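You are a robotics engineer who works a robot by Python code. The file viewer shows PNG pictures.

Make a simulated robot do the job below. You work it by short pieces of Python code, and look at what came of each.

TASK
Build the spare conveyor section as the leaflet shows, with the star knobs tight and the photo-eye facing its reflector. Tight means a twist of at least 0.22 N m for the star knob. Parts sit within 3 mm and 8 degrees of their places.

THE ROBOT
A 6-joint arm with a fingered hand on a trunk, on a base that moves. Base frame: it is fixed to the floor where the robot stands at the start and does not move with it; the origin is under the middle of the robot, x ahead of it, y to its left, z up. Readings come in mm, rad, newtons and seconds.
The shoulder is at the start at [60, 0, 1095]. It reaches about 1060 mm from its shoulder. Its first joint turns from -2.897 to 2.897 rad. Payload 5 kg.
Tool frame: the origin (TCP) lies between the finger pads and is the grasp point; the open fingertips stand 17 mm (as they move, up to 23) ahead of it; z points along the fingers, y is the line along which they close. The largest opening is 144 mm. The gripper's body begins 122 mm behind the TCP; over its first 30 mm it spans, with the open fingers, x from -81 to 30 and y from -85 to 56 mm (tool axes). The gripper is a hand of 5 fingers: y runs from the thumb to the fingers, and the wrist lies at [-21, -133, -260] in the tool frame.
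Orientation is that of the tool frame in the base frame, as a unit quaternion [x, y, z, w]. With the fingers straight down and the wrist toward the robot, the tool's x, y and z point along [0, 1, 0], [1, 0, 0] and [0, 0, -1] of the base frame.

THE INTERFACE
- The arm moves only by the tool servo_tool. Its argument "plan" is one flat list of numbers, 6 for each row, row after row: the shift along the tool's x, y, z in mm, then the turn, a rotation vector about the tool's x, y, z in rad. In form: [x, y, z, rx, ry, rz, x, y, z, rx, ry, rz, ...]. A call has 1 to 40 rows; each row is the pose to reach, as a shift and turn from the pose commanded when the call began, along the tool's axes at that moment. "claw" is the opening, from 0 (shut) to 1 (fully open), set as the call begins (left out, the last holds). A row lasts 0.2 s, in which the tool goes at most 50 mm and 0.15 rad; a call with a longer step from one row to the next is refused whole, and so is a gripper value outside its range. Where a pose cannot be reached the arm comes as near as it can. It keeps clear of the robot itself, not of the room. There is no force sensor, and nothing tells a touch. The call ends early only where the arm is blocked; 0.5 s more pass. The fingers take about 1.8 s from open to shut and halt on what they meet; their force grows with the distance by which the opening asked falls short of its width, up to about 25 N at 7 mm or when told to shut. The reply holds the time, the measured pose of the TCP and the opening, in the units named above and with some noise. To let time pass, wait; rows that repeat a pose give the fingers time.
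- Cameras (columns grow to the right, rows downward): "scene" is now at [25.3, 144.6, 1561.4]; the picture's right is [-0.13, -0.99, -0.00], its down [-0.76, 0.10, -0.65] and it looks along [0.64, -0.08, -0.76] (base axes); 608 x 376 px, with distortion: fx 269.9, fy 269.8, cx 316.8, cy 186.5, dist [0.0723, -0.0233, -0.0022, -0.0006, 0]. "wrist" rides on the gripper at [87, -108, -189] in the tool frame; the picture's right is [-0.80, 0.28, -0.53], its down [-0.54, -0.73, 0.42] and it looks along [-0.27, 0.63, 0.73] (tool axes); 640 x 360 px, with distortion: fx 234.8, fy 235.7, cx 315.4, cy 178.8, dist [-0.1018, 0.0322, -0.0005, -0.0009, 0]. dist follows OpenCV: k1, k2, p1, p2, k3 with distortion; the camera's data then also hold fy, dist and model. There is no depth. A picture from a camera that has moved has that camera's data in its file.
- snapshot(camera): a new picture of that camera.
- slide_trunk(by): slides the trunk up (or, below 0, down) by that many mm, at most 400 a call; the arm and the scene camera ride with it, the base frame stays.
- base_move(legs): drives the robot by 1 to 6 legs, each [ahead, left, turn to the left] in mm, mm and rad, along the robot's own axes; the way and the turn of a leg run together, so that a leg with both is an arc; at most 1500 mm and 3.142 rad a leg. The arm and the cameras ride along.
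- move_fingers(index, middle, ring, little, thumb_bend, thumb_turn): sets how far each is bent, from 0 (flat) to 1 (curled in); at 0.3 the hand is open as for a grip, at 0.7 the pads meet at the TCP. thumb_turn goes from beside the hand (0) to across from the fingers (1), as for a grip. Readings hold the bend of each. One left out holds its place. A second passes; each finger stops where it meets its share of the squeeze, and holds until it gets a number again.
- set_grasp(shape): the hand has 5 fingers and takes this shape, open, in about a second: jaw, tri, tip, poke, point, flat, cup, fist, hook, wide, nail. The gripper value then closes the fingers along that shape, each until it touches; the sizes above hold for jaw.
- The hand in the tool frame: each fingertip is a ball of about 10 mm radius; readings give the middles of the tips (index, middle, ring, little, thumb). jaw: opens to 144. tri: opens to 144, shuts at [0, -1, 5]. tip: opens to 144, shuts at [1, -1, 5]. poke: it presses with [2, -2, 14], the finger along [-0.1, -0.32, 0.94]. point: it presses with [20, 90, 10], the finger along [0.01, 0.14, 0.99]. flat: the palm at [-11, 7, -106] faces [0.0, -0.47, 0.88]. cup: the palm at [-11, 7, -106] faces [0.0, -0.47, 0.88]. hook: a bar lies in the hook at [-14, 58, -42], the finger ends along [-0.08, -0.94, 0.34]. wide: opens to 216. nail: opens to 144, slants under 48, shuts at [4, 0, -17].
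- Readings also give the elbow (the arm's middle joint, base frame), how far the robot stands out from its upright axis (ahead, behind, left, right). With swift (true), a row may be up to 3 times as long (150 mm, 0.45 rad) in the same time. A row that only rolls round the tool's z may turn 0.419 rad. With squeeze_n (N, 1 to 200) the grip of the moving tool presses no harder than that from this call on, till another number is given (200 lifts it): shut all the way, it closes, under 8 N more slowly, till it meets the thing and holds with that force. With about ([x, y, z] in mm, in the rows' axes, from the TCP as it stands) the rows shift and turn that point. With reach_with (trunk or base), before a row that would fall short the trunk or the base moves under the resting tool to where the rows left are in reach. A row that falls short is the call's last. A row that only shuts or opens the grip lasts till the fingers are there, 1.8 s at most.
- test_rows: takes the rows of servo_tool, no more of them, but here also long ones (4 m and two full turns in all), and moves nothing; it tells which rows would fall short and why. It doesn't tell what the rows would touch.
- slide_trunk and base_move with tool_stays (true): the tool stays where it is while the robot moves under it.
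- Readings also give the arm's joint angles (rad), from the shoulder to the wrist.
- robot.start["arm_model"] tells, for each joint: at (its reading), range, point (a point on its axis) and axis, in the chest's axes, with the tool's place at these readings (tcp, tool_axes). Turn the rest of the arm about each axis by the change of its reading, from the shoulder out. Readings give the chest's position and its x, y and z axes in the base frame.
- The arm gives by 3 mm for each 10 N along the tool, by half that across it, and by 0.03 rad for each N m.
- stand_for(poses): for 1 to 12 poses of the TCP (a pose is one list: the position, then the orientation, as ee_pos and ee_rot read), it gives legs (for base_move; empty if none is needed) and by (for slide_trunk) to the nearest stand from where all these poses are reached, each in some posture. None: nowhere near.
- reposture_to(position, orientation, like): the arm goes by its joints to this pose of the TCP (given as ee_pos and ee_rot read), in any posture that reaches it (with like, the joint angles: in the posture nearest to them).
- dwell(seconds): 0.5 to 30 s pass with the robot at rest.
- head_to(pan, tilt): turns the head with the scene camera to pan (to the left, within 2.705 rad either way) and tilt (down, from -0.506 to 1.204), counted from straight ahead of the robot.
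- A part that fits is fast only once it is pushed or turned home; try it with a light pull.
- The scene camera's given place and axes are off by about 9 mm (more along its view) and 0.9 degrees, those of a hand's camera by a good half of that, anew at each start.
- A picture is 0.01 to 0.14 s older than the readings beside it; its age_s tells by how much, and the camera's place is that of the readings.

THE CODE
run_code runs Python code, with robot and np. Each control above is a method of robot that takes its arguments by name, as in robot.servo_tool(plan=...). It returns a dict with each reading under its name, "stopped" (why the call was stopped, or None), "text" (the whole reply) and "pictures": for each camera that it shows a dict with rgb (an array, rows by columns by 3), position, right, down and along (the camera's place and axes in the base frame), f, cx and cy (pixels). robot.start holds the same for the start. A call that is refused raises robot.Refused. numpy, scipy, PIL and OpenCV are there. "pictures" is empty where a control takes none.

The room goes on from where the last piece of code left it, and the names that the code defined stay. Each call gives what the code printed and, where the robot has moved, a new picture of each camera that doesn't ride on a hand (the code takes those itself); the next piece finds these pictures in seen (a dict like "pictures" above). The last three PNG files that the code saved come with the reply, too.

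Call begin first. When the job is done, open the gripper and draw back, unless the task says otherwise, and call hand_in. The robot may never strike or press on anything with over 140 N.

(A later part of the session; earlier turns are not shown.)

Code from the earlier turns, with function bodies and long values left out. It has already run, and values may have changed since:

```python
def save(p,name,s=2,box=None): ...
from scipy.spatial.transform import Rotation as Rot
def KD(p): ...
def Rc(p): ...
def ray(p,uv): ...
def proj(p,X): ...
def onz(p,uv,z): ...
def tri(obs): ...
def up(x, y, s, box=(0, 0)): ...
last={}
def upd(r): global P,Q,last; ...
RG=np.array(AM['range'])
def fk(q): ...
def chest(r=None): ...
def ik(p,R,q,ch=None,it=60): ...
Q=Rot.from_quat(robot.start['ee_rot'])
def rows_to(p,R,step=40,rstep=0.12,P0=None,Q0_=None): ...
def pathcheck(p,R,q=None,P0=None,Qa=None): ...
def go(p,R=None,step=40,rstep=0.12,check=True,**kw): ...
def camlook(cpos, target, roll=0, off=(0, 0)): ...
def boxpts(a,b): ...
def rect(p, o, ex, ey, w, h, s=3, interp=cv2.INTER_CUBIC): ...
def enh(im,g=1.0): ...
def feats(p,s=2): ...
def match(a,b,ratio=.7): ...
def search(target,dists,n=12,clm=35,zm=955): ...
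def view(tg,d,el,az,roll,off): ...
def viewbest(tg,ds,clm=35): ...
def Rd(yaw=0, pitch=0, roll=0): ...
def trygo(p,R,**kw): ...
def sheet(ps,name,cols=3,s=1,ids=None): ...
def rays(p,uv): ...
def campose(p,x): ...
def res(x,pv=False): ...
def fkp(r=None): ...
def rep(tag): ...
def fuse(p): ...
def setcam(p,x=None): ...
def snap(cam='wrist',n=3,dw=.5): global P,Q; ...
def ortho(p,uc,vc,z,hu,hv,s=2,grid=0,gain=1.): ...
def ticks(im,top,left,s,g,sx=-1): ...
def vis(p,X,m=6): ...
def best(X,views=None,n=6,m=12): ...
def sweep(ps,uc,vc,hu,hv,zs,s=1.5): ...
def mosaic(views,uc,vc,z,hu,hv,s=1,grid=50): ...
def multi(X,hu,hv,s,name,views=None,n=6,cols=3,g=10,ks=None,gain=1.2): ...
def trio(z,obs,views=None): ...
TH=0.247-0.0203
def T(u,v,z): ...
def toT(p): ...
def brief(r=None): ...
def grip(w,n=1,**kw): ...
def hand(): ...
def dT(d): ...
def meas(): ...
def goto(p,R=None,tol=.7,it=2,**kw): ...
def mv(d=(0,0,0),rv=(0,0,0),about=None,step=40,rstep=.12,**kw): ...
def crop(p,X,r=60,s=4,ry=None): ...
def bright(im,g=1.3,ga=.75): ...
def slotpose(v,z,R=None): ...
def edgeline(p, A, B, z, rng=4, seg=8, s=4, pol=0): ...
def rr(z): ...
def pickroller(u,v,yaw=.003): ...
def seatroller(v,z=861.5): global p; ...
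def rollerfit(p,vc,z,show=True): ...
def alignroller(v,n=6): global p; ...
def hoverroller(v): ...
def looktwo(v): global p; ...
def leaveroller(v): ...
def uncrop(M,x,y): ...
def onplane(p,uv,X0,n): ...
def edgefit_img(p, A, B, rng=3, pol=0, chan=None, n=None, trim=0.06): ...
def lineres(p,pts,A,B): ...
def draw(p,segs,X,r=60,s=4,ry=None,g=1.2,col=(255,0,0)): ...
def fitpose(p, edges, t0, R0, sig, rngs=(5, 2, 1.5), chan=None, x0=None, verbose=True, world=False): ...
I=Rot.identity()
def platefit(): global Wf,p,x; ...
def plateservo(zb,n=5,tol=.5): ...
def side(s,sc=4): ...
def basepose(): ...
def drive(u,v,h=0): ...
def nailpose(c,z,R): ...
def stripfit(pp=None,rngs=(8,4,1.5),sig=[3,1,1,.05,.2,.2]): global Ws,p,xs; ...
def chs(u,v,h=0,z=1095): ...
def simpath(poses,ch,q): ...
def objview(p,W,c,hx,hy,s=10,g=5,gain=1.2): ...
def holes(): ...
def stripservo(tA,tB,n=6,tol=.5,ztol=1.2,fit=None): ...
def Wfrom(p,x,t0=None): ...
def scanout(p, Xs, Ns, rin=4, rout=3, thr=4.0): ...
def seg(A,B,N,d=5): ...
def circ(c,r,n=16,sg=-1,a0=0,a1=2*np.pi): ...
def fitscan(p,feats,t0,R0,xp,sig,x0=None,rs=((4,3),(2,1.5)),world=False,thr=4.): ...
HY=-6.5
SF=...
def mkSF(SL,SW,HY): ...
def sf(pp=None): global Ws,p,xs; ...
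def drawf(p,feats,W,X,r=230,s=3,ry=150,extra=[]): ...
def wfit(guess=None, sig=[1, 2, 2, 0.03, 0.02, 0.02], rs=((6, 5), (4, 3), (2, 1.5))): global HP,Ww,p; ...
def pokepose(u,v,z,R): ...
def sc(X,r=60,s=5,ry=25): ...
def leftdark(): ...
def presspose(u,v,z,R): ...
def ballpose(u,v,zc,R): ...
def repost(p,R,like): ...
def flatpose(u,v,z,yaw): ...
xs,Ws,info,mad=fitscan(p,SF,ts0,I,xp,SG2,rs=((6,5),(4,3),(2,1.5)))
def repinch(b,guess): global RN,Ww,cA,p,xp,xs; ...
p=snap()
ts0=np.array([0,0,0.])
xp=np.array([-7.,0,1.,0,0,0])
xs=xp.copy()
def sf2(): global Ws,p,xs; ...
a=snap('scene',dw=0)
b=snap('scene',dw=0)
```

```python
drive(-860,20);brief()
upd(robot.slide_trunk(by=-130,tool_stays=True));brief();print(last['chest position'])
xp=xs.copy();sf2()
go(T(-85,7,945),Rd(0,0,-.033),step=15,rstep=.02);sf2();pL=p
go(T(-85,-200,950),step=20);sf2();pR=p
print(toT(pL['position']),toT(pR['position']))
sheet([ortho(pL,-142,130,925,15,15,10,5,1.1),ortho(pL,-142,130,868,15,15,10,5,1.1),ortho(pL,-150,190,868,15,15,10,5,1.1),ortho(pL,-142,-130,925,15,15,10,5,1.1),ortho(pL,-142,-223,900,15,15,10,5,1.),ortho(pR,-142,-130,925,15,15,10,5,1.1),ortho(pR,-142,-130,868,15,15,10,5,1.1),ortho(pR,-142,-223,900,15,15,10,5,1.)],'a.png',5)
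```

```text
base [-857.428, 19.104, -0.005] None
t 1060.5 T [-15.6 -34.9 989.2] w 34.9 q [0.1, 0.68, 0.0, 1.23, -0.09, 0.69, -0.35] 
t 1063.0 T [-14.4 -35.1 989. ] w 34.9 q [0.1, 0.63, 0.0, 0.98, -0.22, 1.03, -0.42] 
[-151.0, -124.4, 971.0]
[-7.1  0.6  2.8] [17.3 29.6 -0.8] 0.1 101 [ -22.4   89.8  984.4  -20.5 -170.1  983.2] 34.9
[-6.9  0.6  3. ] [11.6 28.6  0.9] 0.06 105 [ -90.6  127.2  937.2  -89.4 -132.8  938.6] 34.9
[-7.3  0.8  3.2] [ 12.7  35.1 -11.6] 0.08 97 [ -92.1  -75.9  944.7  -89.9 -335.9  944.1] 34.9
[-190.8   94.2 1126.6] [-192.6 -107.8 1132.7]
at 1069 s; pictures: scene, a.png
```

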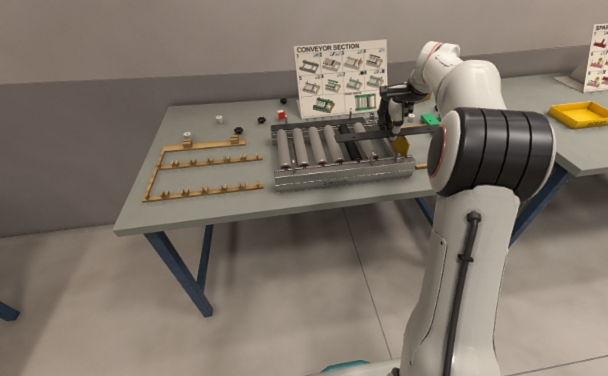

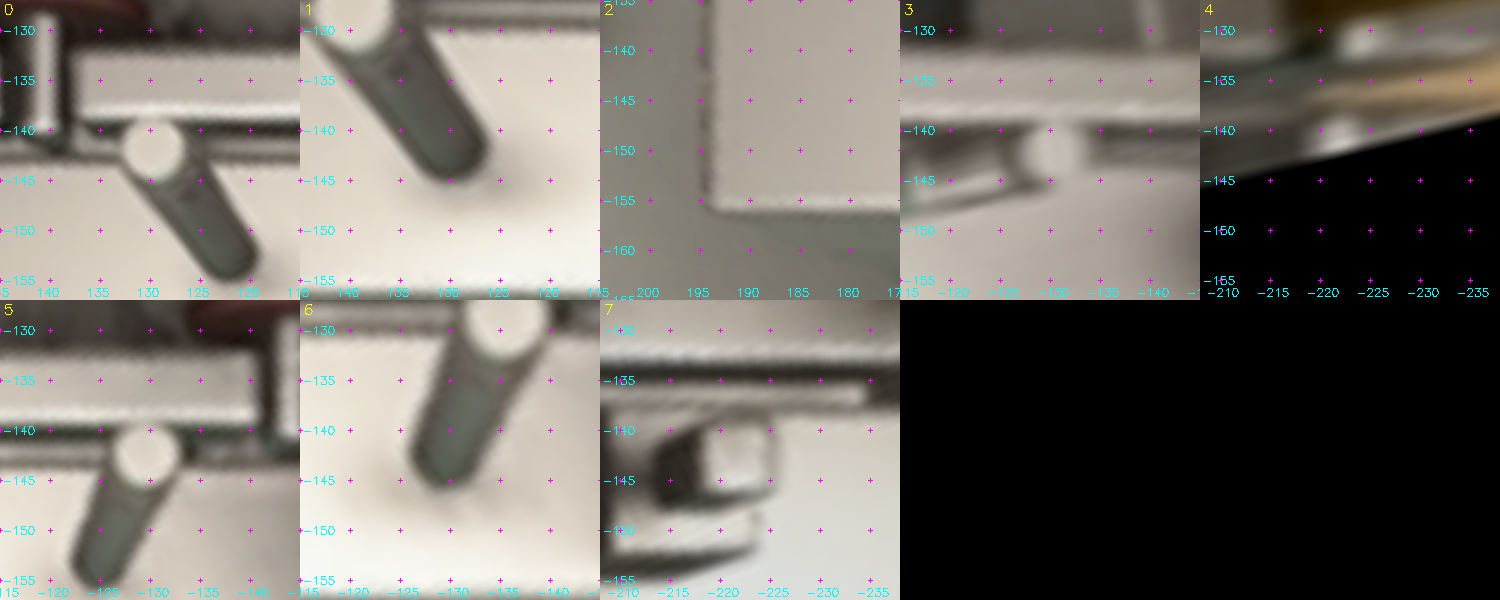

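```python
xp=np.array([-7.1,.7,3.1,.012,.033,-.005]);SG2=[1,.7,.7,.02,.05,.05]
go(T(-135,7,945),step=20)
tL=(-141.8,129.7);tR=(-142.2,-130.1)
print(stripservo((*tL,928),(*tR,928.5),n=7,tol=.55,ztol=1.2))
def chk(): sheet([objview(p,Ws,(130,-6,0),15,18),objview(p,Ws,(-130,-6,0),15,18),ortho(p,-150,190,868,15,15,10,5,1.1),ortho(p,-142,-130,905,15,15,10,5,1.1)],'a.png',4)
chk()
```

```text
inhand [-7.1  0.6  2.9] [16.6 34.7  1. ] holes [-144.2  128.7  939.4 -143.5 -131.3  939.5] 0.06
inhand [-6.9  0.7  3. ] [12.7 34.4  1.7] holes [-140.6  130.5  927.8 -142.1 -129.5  928.2] 0.05
inhand [-7.4  0.7  2.9] [17.7 37.  -8.2] holes [-142.5  130.7  927.5 -141.6 -129.3  927.2] 0.07
inhand [-7.3  0.7  2.9] [16.1 36.4 -8.1] holes [-142.7  129.3  929.  -141.9 -130.7  928.9] 0.07
inhand [-7.2  0.7  3. ] [15.3 36.1 -7.8] holes [-140.9  129.4  928.3 -140.2 -130.6  928.2] 0.07
inhand [-7.3  0.7  3. ] [16.2 36.7 -8.1] holes [-141.3  129.2  929.1 -143.  -130.8  928.7] 0.07
inhand [-7.3  0.7  3. ] [17.1 37.4 -8.6] holes [-142.6  130.4  928.9 -141.9 -129.5  928.2] 0.06
inhand [-7.3  0.7  3. ] [17.2 36.3 -8.3] holes [-141.7  130.3  929.2 -143.1 -129.7  928.9] 0.06
False
at 1081 s; pictures: scene, a.png
```

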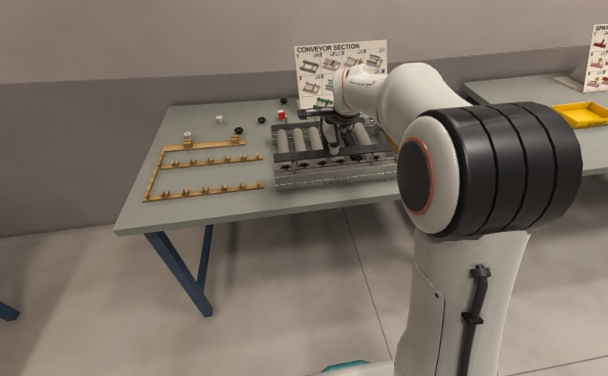

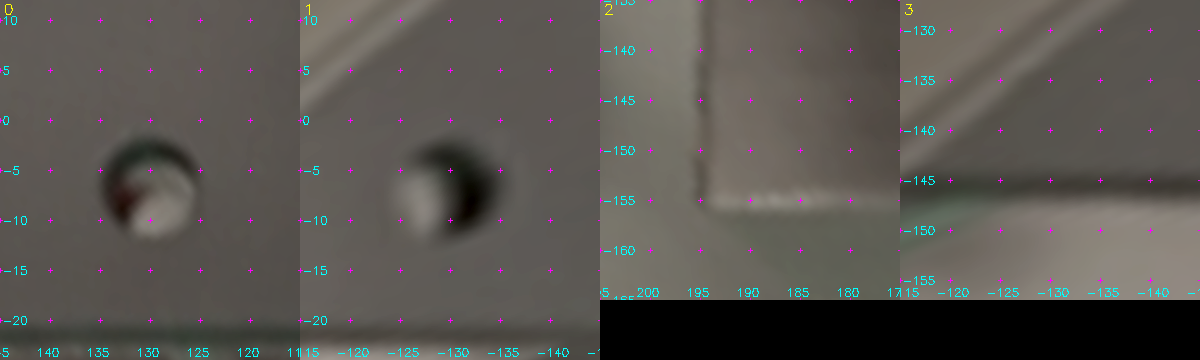

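```python
mv((0.2,0,-7),step=2);h=sf();chk()
```

```text
inhand [-6.8  0.8  2.9] [13.7 -1.7 -6.4] holes [-141.7  131.   916.4 -143.4 -128.8  926.3] 0.06
at 1083 s; pictures: scene, a.png
```

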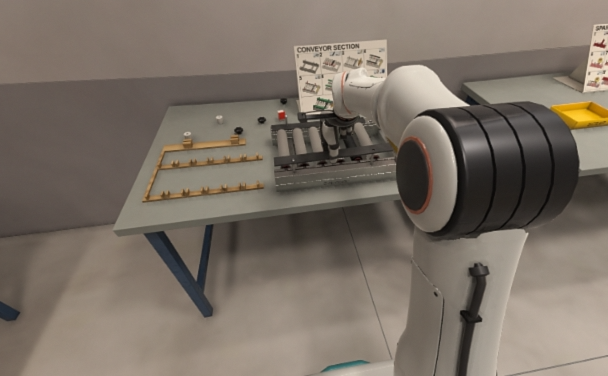

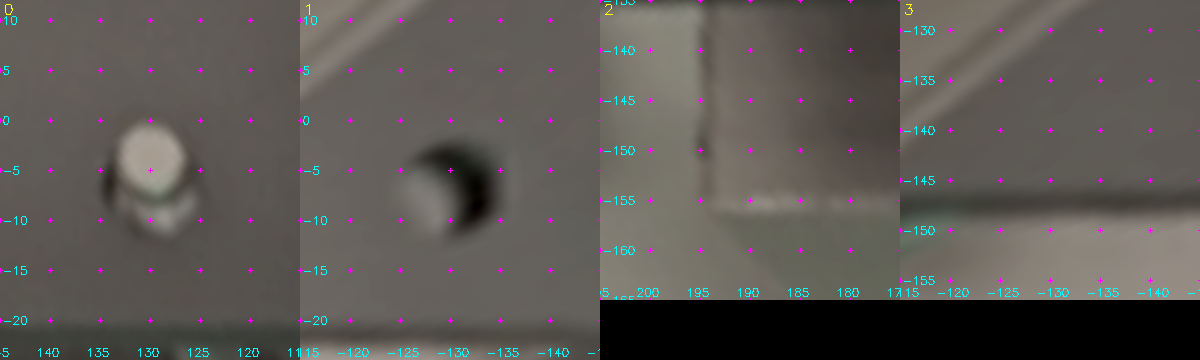

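```python
import inspect
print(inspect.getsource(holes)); print(xp,xs,SG2)
sf2(); h=holes(); chk()
save(bright(p['rgb']) if False else p['rgb'],'b.png')
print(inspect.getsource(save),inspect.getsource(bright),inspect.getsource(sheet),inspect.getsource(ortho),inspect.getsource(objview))
```

```text
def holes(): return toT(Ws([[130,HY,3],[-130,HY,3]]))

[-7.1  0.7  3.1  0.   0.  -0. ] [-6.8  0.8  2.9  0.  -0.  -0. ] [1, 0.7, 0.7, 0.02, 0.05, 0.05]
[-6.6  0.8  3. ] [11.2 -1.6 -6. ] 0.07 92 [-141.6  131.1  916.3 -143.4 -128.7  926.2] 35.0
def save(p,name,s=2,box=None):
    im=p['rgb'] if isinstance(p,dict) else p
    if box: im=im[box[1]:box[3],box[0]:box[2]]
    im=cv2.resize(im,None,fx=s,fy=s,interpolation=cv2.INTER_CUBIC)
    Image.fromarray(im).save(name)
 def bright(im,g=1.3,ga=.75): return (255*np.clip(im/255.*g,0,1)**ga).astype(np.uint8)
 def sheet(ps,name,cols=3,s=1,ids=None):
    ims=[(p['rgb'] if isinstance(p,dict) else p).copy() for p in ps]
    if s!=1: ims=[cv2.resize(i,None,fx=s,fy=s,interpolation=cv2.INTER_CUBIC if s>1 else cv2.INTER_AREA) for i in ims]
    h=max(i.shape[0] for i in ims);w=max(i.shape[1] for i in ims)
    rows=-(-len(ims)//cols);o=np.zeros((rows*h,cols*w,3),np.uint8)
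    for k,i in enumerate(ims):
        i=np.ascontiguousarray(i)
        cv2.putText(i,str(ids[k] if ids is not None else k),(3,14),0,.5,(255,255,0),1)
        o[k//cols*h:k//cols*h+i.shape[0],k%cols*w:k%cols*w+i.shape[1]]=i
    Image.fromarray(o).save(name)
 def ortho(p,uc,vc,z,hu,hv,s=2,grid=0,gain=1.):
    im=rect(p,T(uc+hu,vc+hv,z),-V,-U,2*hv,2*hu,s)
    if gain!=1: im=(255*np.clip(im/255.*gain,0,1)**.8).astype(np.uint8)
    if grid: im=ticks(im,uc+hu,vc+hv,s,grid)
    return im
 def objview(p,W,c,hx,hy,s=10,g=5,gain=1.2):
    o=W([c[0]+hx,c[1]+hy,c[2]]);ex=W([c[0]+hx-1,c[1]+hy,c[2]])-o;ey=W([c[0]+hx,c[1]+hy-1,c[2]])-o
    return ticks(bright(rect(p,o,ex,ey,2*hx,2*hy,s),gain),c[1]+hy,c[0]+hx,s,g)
at 1083 s; pictures: scene, a.png, b.png
```

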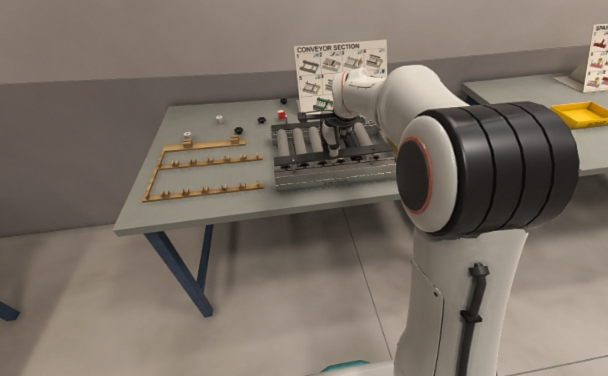

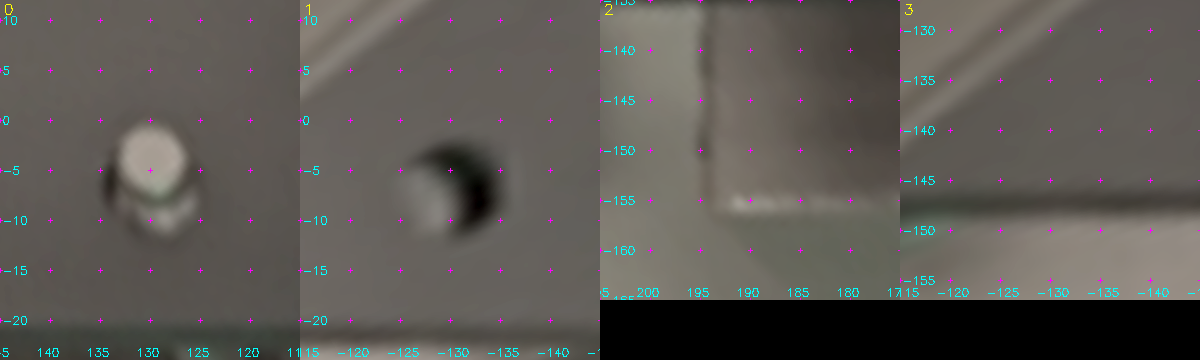

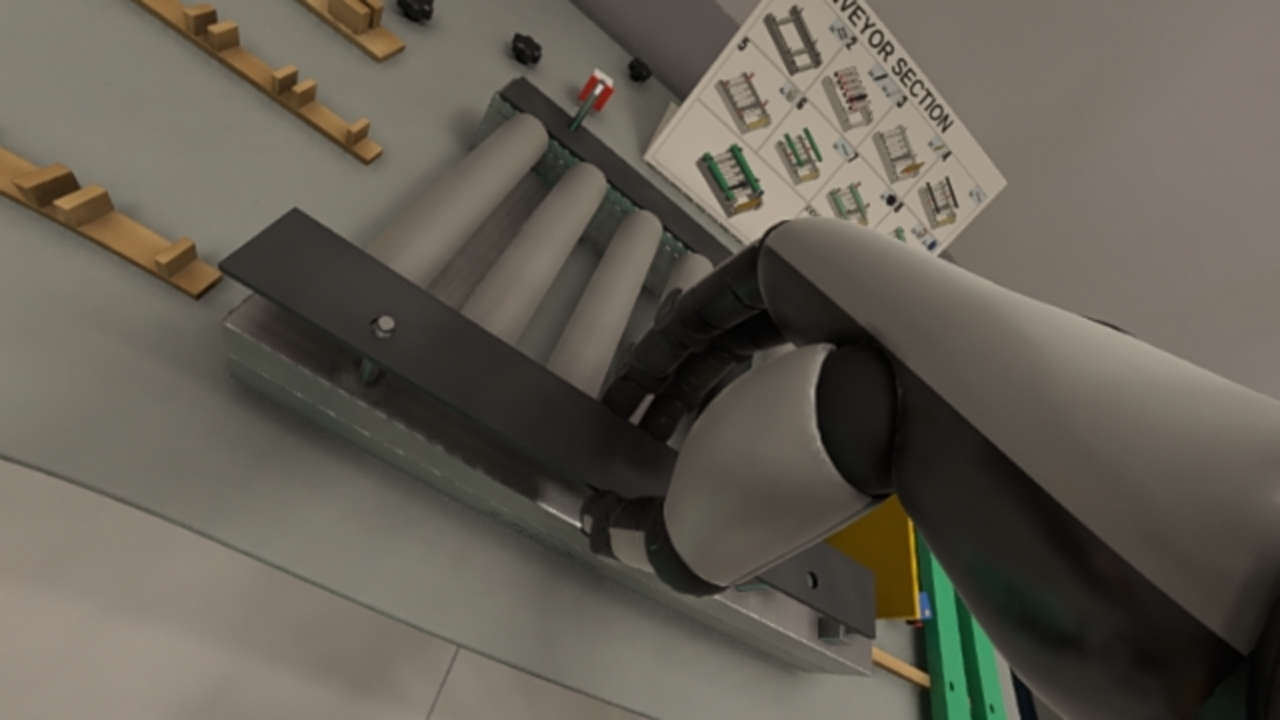

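```python
mv((0,-1.0,0),(0,0,.0046),about=T(-141.7,130,916),step=1,rstep=.005)
sf2(); chk(); brief()
```

```text
[-6.6  0.8  2.9] [11.7  0.3 -3.6] 0.07 95 [-140.7  129.6  917.3 -143.3 -130.2  926.3] 35.0
t 1084.2 T [-136.1    6.5  927.4] w 35.0 q [0.04, 0.27, 0.0, 1.67, -0.18, 0.64, -0.19]
at 1084 s; pictures: scene, a.png
```

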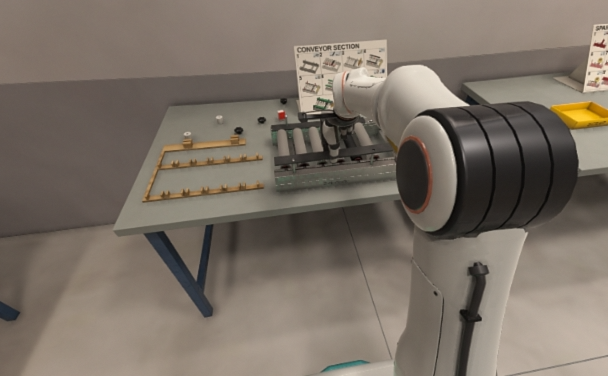

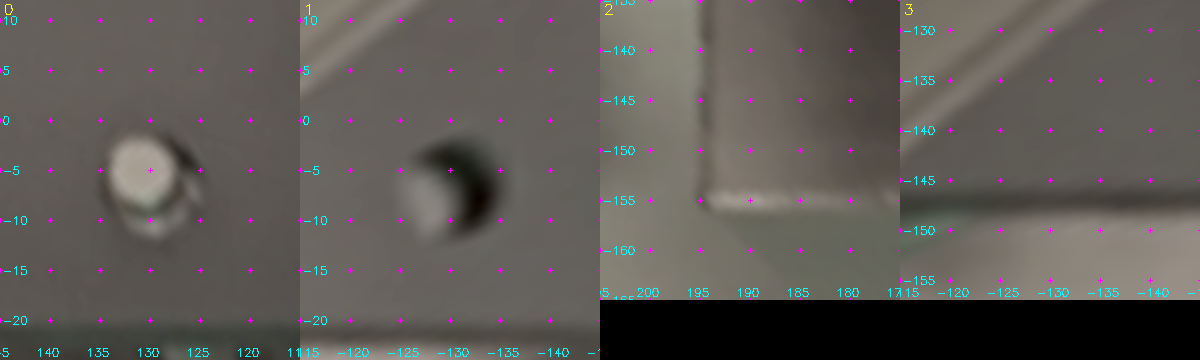

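```python
np.set_printoptions(precision=3,suppress=True)
print(toT(P), (Rd(0).inv()*Q).as_rotvec(), HY)
print(toT(Ws([[130,HY,3],[-130,HY,3],[130,HY,0],[-130,HY,0]])))
print([ (X[0],X[-1]) for X,N in SF])
```

```text
[-136.121    6.505  927.443] [-0.002 -0.035  0.014] -6.5
[[-140.684  129.649  917.261]
 [-143.274 -130.18   926.328]
 [-140.655  129.753  920.259]
 [-143.246 -130.076  929.326]]
[(array([186. ,  20.5,   0. ]), array([45. , 20.5,  0. ])), (array([184. , -20.5,   0. ]), array([ 25. , -20.5,   0. ])), (array([190.3,  16. ,   0. ]), array([190.3, -16. ,   0. ])), (array([-190.3,   16. ,    0. ]), array([-190.3,  -16. ,    0. ])), (array([-184. ,   20.5,    0. ]), array([-168. ,   20.5,    0. ])), (array([-182. ,  -20.5,    0. ]), array([-140. ,  -20.5,    0. ])), (array([135. ,  -6.5,   0. ]), array([134.619,  -8.413,   0.   ]))]
at 1084 s; pictures: none, as the robot has not moved
```

```python
np.set_printoptions(precision=1,suppress=True)
stripservo((-141.8,129.9,917),(-142.2,-130.0,926),n=3,tol=.45)
chk()
```

```text
inhand [-6.7  0.7  2.9] [12.3  1.3 -4. ] holes [-140.8  129.5  917.5 -143.3 -130.3  926.3] 0.06
inhand [-6.3  0.8  3.4] [ 7.2 29.4  4.5] holes [-141.   130.   919.8 -143.2 -129.9  921.4] 0.07
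inhand [-6.8  0.6  3.1] [13.  34.4  5.1] holes [-142.1  129.8  919.1 -143.  -130.2  923.3] 0.05
inhand [-6.8  0.6  3.2] [11.4 39.2  2.6] holes [-140.6  129.8  916.5 -141.2 -130.1  924. ] 0.05
at 1088 s; pictures: scene, a.png
```

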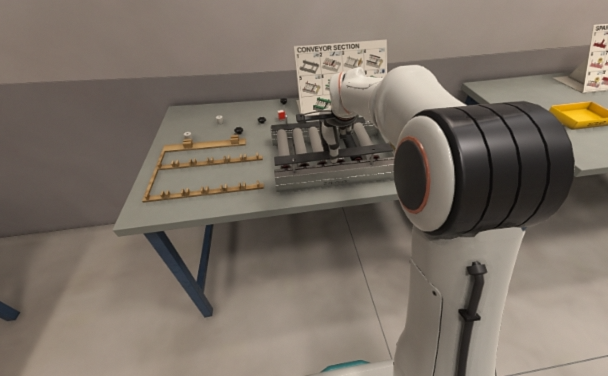

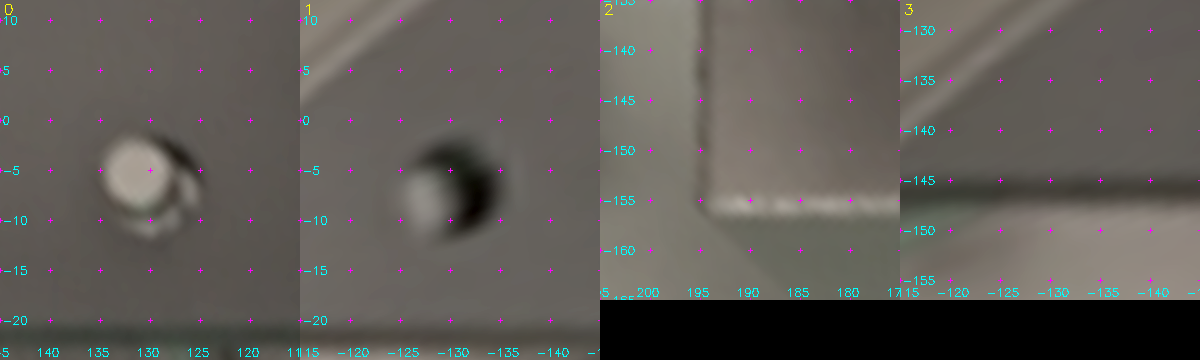

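```python
stripservo((-141.8,129.9,916),(-142.2,-130.0,916),n=2,tol=.45)
chk();brief()
```

```text
inhand [-6.7  0.6  3.3] [10.6 38.8  2.6] holes [-140.6  129.9  916.5 -141.2 -130.   924.1] 0.05
inhand [-6.3  0.8  3.5] [ 7.3 30.5  6.2] holes [-141.   129.8  915.4 -141.3 -130.2  919.8] 0.07
inhand [-7.   0.6  3.1] [14.2 36.9  1.6] holes [-142.5  129.3  917.5 -141.5 -130.6  917.9] 0.06
t 1090.8 T [-136.1    6.5  923.5] w 35.0 q [0.04, 0.27, 0.0, 1.68, -0.16, 0.62, -0.22]
at 1091 s; pictures: scene, a.png
```

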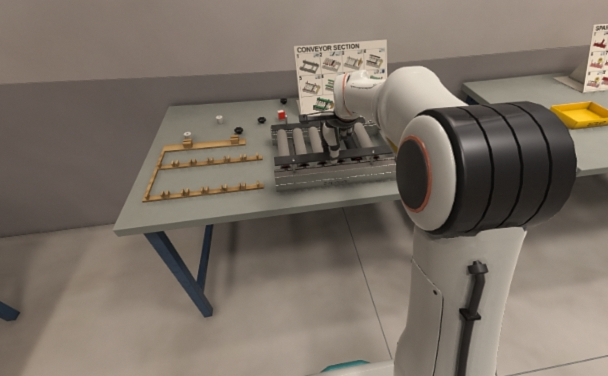

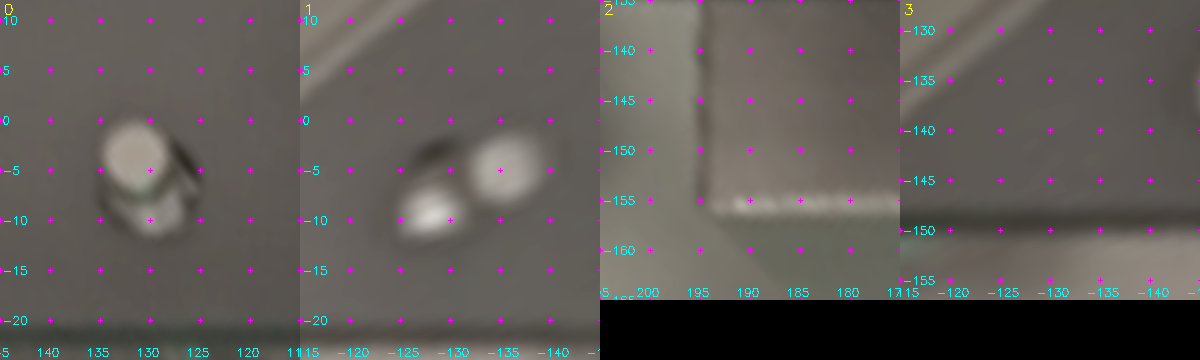

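```python
for z in (909,900,891):
    h=holes(); dz=z-h[:,2].mean()
    e=np.array([-142.0,-0.1])-h.mean(0)[:2]
    tilt=(h[1,2]-h[0,2])/260
    mv((e[0]*.5,e[1]*.5,dz),(tilt*.7 if abs(tilt)>.006 else 0,0,0),about=T(*h.mean(0)),step=3,rstep=.01)
    sf2()
    h=holes()
    if abs(h[0,2]-h[1,2])>10: print('tilt!');break
chk();brief();hand()
```

```text
[-6.8  0.7  3.4] [11.6 39.1  3.4] 0.07 97 [-142.   131.2  908.4 -141.6 -128.8  908.4] 35.0
[-6.9  0.8  3.4] [15.  44.8  2.5] 0.05 95 [-142.   129.6  899.5 -141.5 -130.3  897.9] 35.0
[-6.9  1.1  3.5] [16.  66.8  6.5] 0.05 95 [-141.4  130.   896.6 -142.1 -129.9  889.2] 35.1
t 1095.1 T [-136.4    7.   899.1] w 35.1 q [0.04, 0.29, 0.0, 1.72, -0.14, 0.56, -0.2] 
tri 35.1 [0.6, 0.6, 1.0, 1.0, 0.6, 1.0] [[12.6, 28.6, 5.7], [-11.9, 27.8, 5.8], [-35.2, -6.0, -93.6], [-51.8, -8.1, -100.2], [-0.2, -28.6, 4.1]]
at 1095 s; pictures: scene, a.png
```

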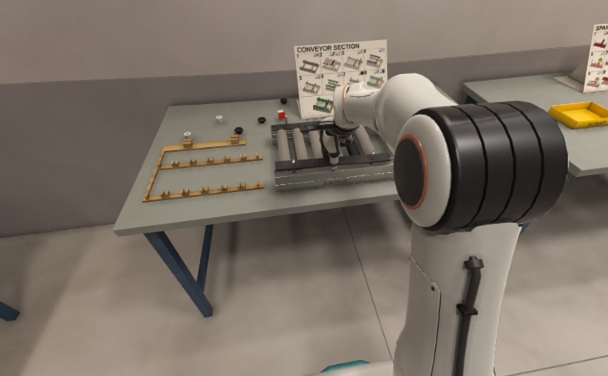

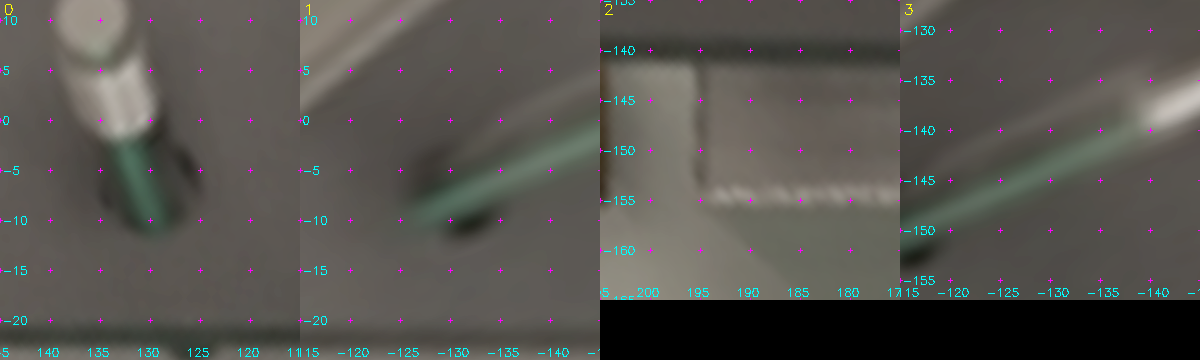

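```python
h=holes()
mv((-.3,0,-1),(-.024,0,-.002),about=T(*h[1]),step=2,rstep=.008)
sf2();hand();brief()
```

```text
[-7.3  0.7  3.8] [10.5 87.1  2.8] 0.05 86 [-141.4  129.7  893.7 -141.8 -130.2  885.8] 35.3
tri 35.3 [0.6, 0.6, 1.0, 1.0, 0.6, 1.0] [[11.6, 27.5, 4.5], [-11.9, 27.8, 5.8], [-35.2, -6.0, -93.6], [-51.8, -8.1, -100.2], [-0.8, -29.2, 4.3]]
t 1096.7 T [-135.9    7.1  896.1] w 35.3 q [0.03, 0.29, 0.0, 1.72, -0.19, 0.55, -0.15]
at 1097 s; pictures: scene
```

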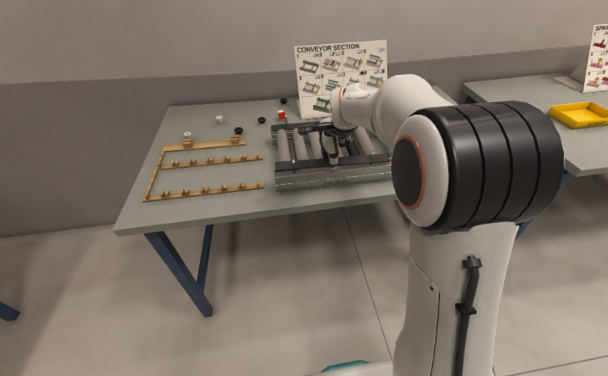

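```python
grip(52,3)
mv((0,0,60),step=15)
go(T(-136,7,1010),Rd(0))
p=snap();save(p,'b.png')
sheet([ortho(p,-136,130,871,35,80,5,10,1.2),ortho(p,-136,-150,871,35,80,5,10,1.2)],'a.png',1)
```

```text
at 1101 s; pictures: scene, b.png, a.png
```

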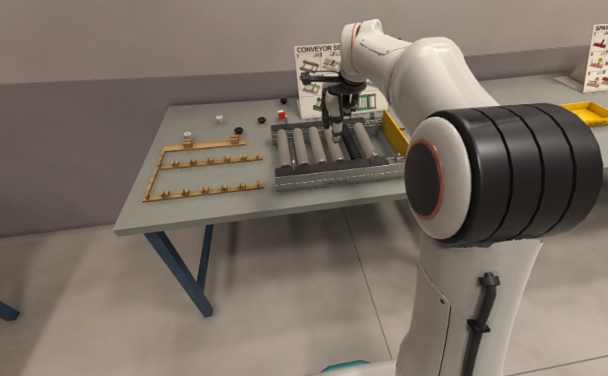

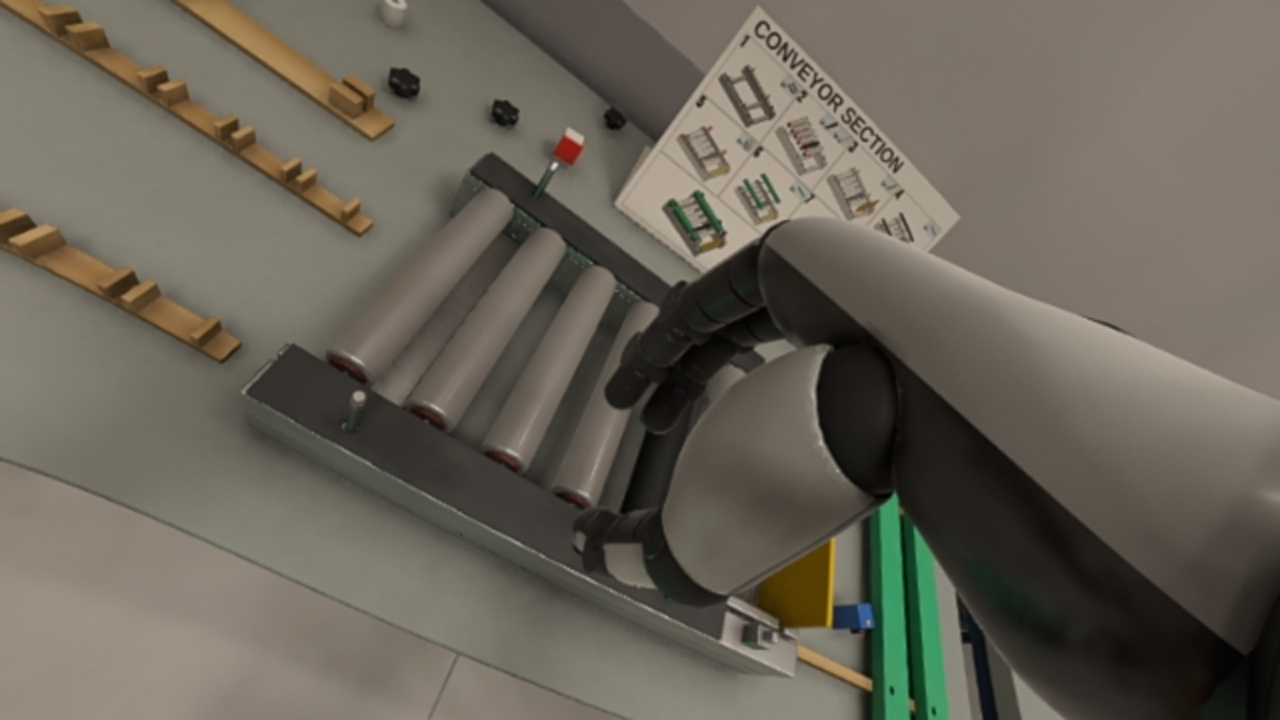

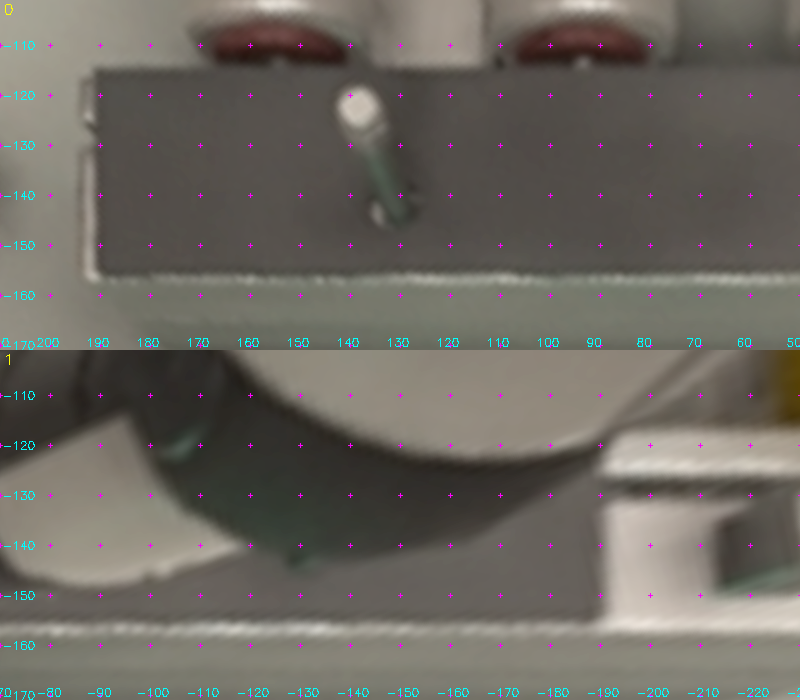

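```python
q0=last['joint angles']
for cz in (971,1030):
  for b in [(-520,250),(-560,280),(-600,280)]:
    print(cz,b)
    for X in [(338,418,818),(219,534,818),(235,331,818),(141.7,129.7,950),(141.7,129.7,890)]:
        q,e=ik(T(*X),Rd(0),q0,chs(*b,0,cz));print('   ',X,q.round(2).tolist(),round(e,4))
print(RG)
```

```text
971 (-520, 250)
    (338, 418, 818) [-0.22, 0.81, 0.0, 1.12, -0.41, 0.68, 0.19] 0.0
    (219, 534, 818) [-0.45, 0.59, 0.0, 1.49, -0.7, 0.61, 0.69] 0.0
    (235, 331, 818) [-0.11, 0.48, 0.0, 1.66, -0.28, 0.42, 0.14] 0.0
    (141.7, 129.7, 950) [0.29, 0.15, 0.0, 1.77, 0.12, 0.71, -0.67] 0.0
    (141.7, 129.7, 890) [0.29, 0.2, 0.0, 1.86, 0.24, 0.56, -0.72] 0.0
971 (-560, 280)
    (338, 418, 818) [-0.16, 0.94, 0.0, 0.9, -0.36, 0.78, 0.05] 0.0001
    (219, 534, 818) [-0.38, 0.66, 0.0, 1.38, -0.61, 0.62, 0.54] 0.0
    (235, 331, 818) [-0.05, 0.58, 0.0, 1.51, -0.19, 0.48, -0.02] 0.0
    (141.7, 129.7, 950) [0.33, 0.28, 0.0, 1.61, 0.12, 0.77, -0.72] 0.0
    (141.7, 129.7, 890) [0.33, 0.33, 0.0, 1.69, 0.23, 0.62, -0.76] 0.0
971 (-600, 280)
    (338, 418, 818) [-0.16, 1.18, 0.0, 0.46, -0.39, 1.01, -0.06] 0.0
    (219, 534, 818) [-0.36, 0.77, 0.0, 1.19, -0.56, 0.69, 0.43] 0.0
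    (235, 331, 818) [-0.05, 0.69, 0.0, 1.32, -0.2, 0.56, -0.05] 0.0
    (141.7, 129.7, 950) [0.3, 0.39, 0.0, 1.46, 0.08, 0.81, -0.68] 0.0
    (141.7, 129.7, 890) [0.3, 0.43, 0.0, 1.55, 0.17, 0.66, -0.71] 0.0001
1030 (-520, 250)
    (338, 418, 818) [-0.22, 0.88, 0.0, 1.16, -0.42, 0.57, 0.28] 0.0002
    (219, 534, 818) [-0.45, 0.67, 0.0, 1.52, -0.79, 0.51, 0.85] 0.0
    (235, 331, 818) [-0.11, 0.57, 0.0, 1.69, -0.33, 0.29, 0.26] 0.0
    (141.7, 129.7, 950) [0.29, 0.2, 0.0, 1.86, 0.24, 0.56, -0.72] 0.0
    (141.7, 129.7, 890) [0.29, 0.28, 0.0, 1.92, 0.41, 0.42, -0.83] 0.0
1030 (-560, 280)
    (338, 418, 818) [-0.16, 1.0, 0.0, 0.95, -0.35, 0.66, 0.12] 0.0
    (219, 534, 818) [-0.38, 0.73, 0.0, 1.42, -0.67, 0.51, 0.68] 0.0
    (235, 331, 818) [-0.05, 0.66, 0.0, 1.54, -0.19, 0.35, 0.04] 0.0
    (141.7, 129.7, 950) [0.33, 0.33, 0.0, 1.69, 0.23, 0.62, -0.76] 0.0002
    (141.7, 129.7, 890) [0.33, 0.39, 0.0, 1.75, 0.37, 0.48, -0.84] 0.0
1030 (-600, 280)
    (338, 418, 818) [-0.16, 1.2, 0.0, 0.56, -0.36, 0.86, 0.0] 0.0
    (219, 534, 818) [-0.36, 0.83, 0.0, 1.23, -0.6, 0.58, 0.54] 0.0
    (235, 331, 818) [-0.05, 0.76, 0.0, 1.36, -0.18, 0.44, -0.0] 0.0
    (141.7, 129.7, 950) [0.3, 0.43, 0.0, 1.55, 0.17, 0.66, -0.7] 0.0001
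    (141.7, 129.7, 890) [0.3, 0.49, 0.0, 1.61, 0.29, 0.52, -0.76] 0.0
[[-2.9  2.9]
 [-1.5  2.1]
 [ 0.   0. ]
 [ 0.   2.6]
 [-2.9  2.9]
 [-2.9  2.9]
 [-3.   3. ]]
at 1101 s; pictures: none, as the robot has not moved
```

```python
drive(-530,260,0)
upd(robot.head_to(pan=0.1,tilt=.7))
VS=[]
for X,y in [((338,418,960),0),((400,340,900),0),((400,460,900),0),((280,470,900),0),((280,280,900),0)]:
    if trygo(T(*X),Rd(y)): VS.append(snap())
sheet([ortho(v,338,418,828,30,30,6,10,1.0) for v in VS],'a.png',3);sheet(VS,'b.png',3)
```

```text
base [-531.764, 253.71, 0.001] None
no path [400. 460. 900.] [-0.2  1.3  0.   0.  -0.5  1.4 -0.1] 0.053 0.08
at 1114 s; pictures: scene, a.png, b.png
```

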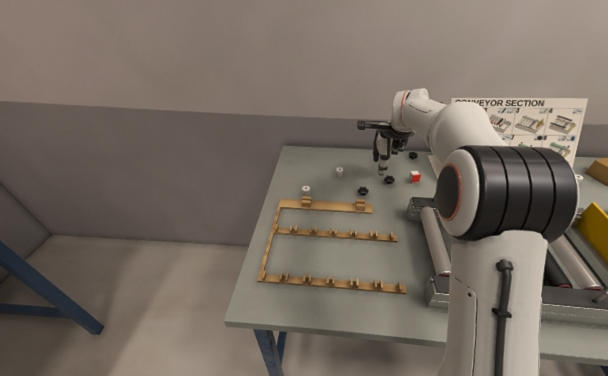

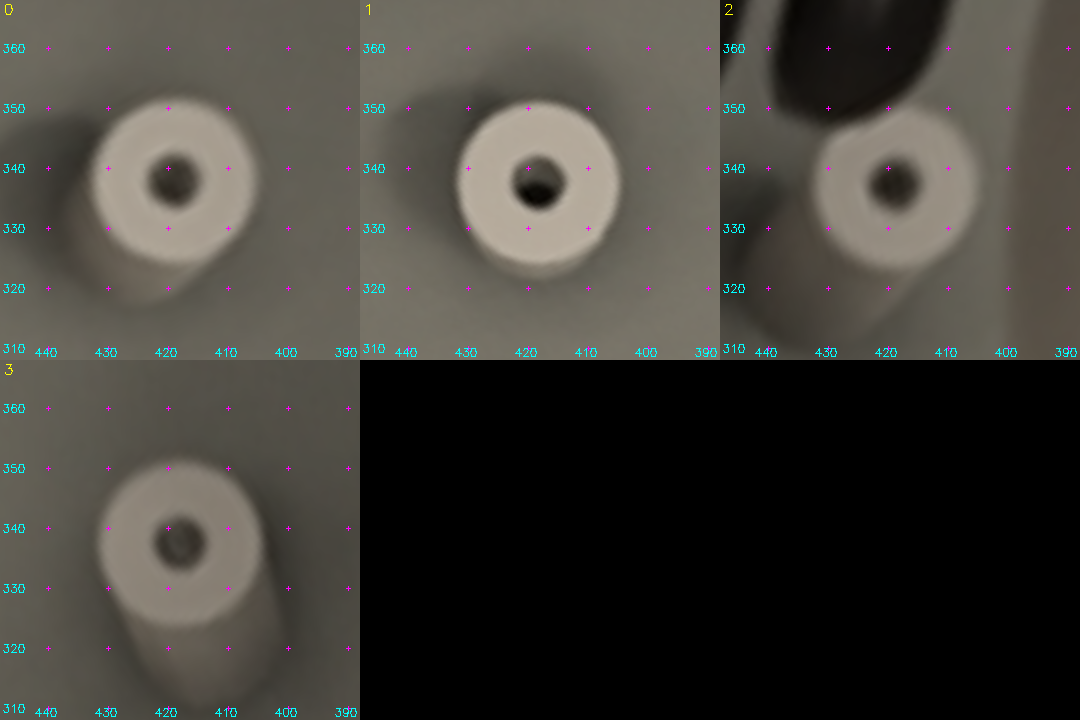

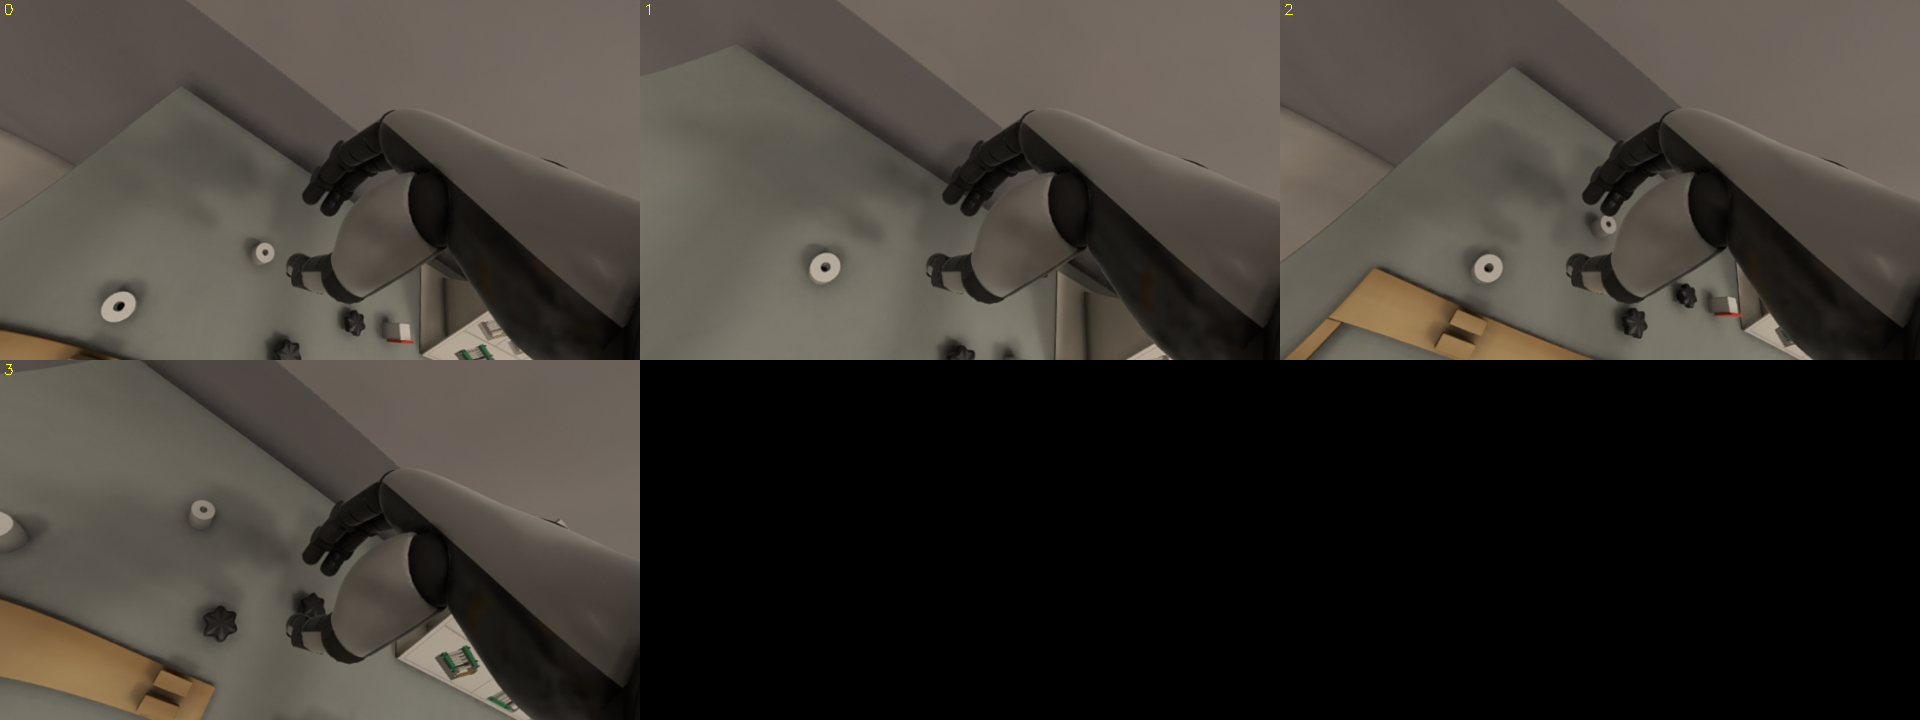

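```python
def findring(p,u,v,z,R=13.5,r=4.5):
    F=[circ((0,0,0),R,28,1),circ((0,0,0),r,12,-1)]
    x,W,info,mad=fitscan(p,F,T(u,v,z),Rot.from_rotvec([0,0,TH]),np.zeros(6),[5,5,.02,.001,.001,.001],rs=((3,3),(1.5,1.5)),world=True)
    return toT(W([0,0,0])),info,round(mad,2)
for v_ in VS: print(findring(v_,337.6,418.5,828))
go(T(336,418.5,900),Rd(0))
goto(T(336,418.5,860),Rd(0))
goto(T(336,418.5,824.5),Rd(0),step=10)
p=snap();print(findring(p,337.6,418.5,828));brief();hand()
save(crop(p,T(337.6,418.5,820),60,6)[0],'a.png',1)
```

```text
(array([337.8, 419.1, 828. ]), [(15, 0.1), (12, -0.3)], 0.17)
(array([337.6, 418.3, 828. ]), [(9, 0.1), (9, -0.3)], 0.16)
(array([337.1, 418.8, 828. ]), [(21, 0.0), (10, -0.4)], 0.1)
(array([337.3, 418. , 828. ]), [(22, -0.0), (12, -0.3)], 0.09)
numpy/_core/fromnumeric.py:3860: RuntimeWarning: Mean of empty slice.
  return _methods._mean(a, axis=axis, dtype=dtype,
numpy/_core/_methods.py:144: RuntimeWarning: invalid value encountered in scalar divide
  ret = ret.dtype.type(ret / rcount)
(array([337.6, 418.5, 828. ]), [0, 0], nan)
t 1123.5 T [335.7 418.1 826.3] w 51.4 q [-0.21, 0.82, 0.0, 1.08, -0.41, 0.71, 0.17] 
tri 51.4 [0.55, 0.56, 0.95, 0.96, 0.56, 1.0] [[12.3, 36.3, 6.5], [-11.8, 35.9, 5.2], [-34.9, -9.0, -79.2], [-50.7, -12.7, -88.3], [-0.6, -37.1, 4.3]]
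at 1124 s; pictures: scene, a.png
```

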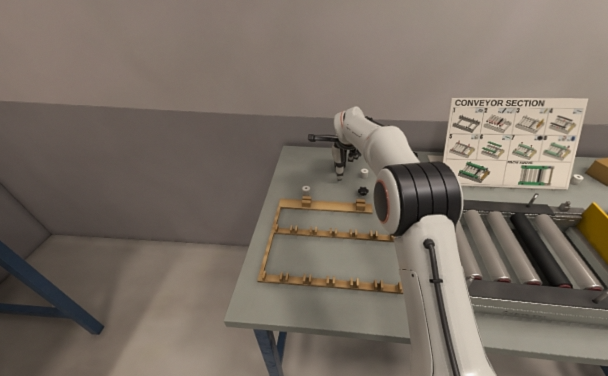

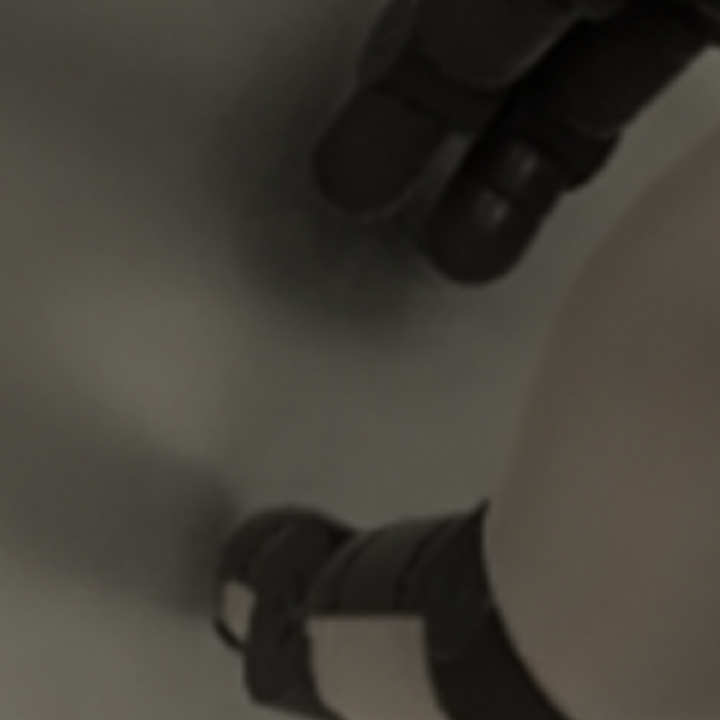

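```python
save(bright(p['rgb']),'a.png',2)
s_=snap('scene',dw=0);save(bright(crop(s_,T(337,418,820),80,7,50)[0]),'b.png',1)
p2=snap();save(bright(p2['rgb']),'c.png',2)
```

```text
at 1124 s; pictures: scene, a.png, b.png, c.png
```

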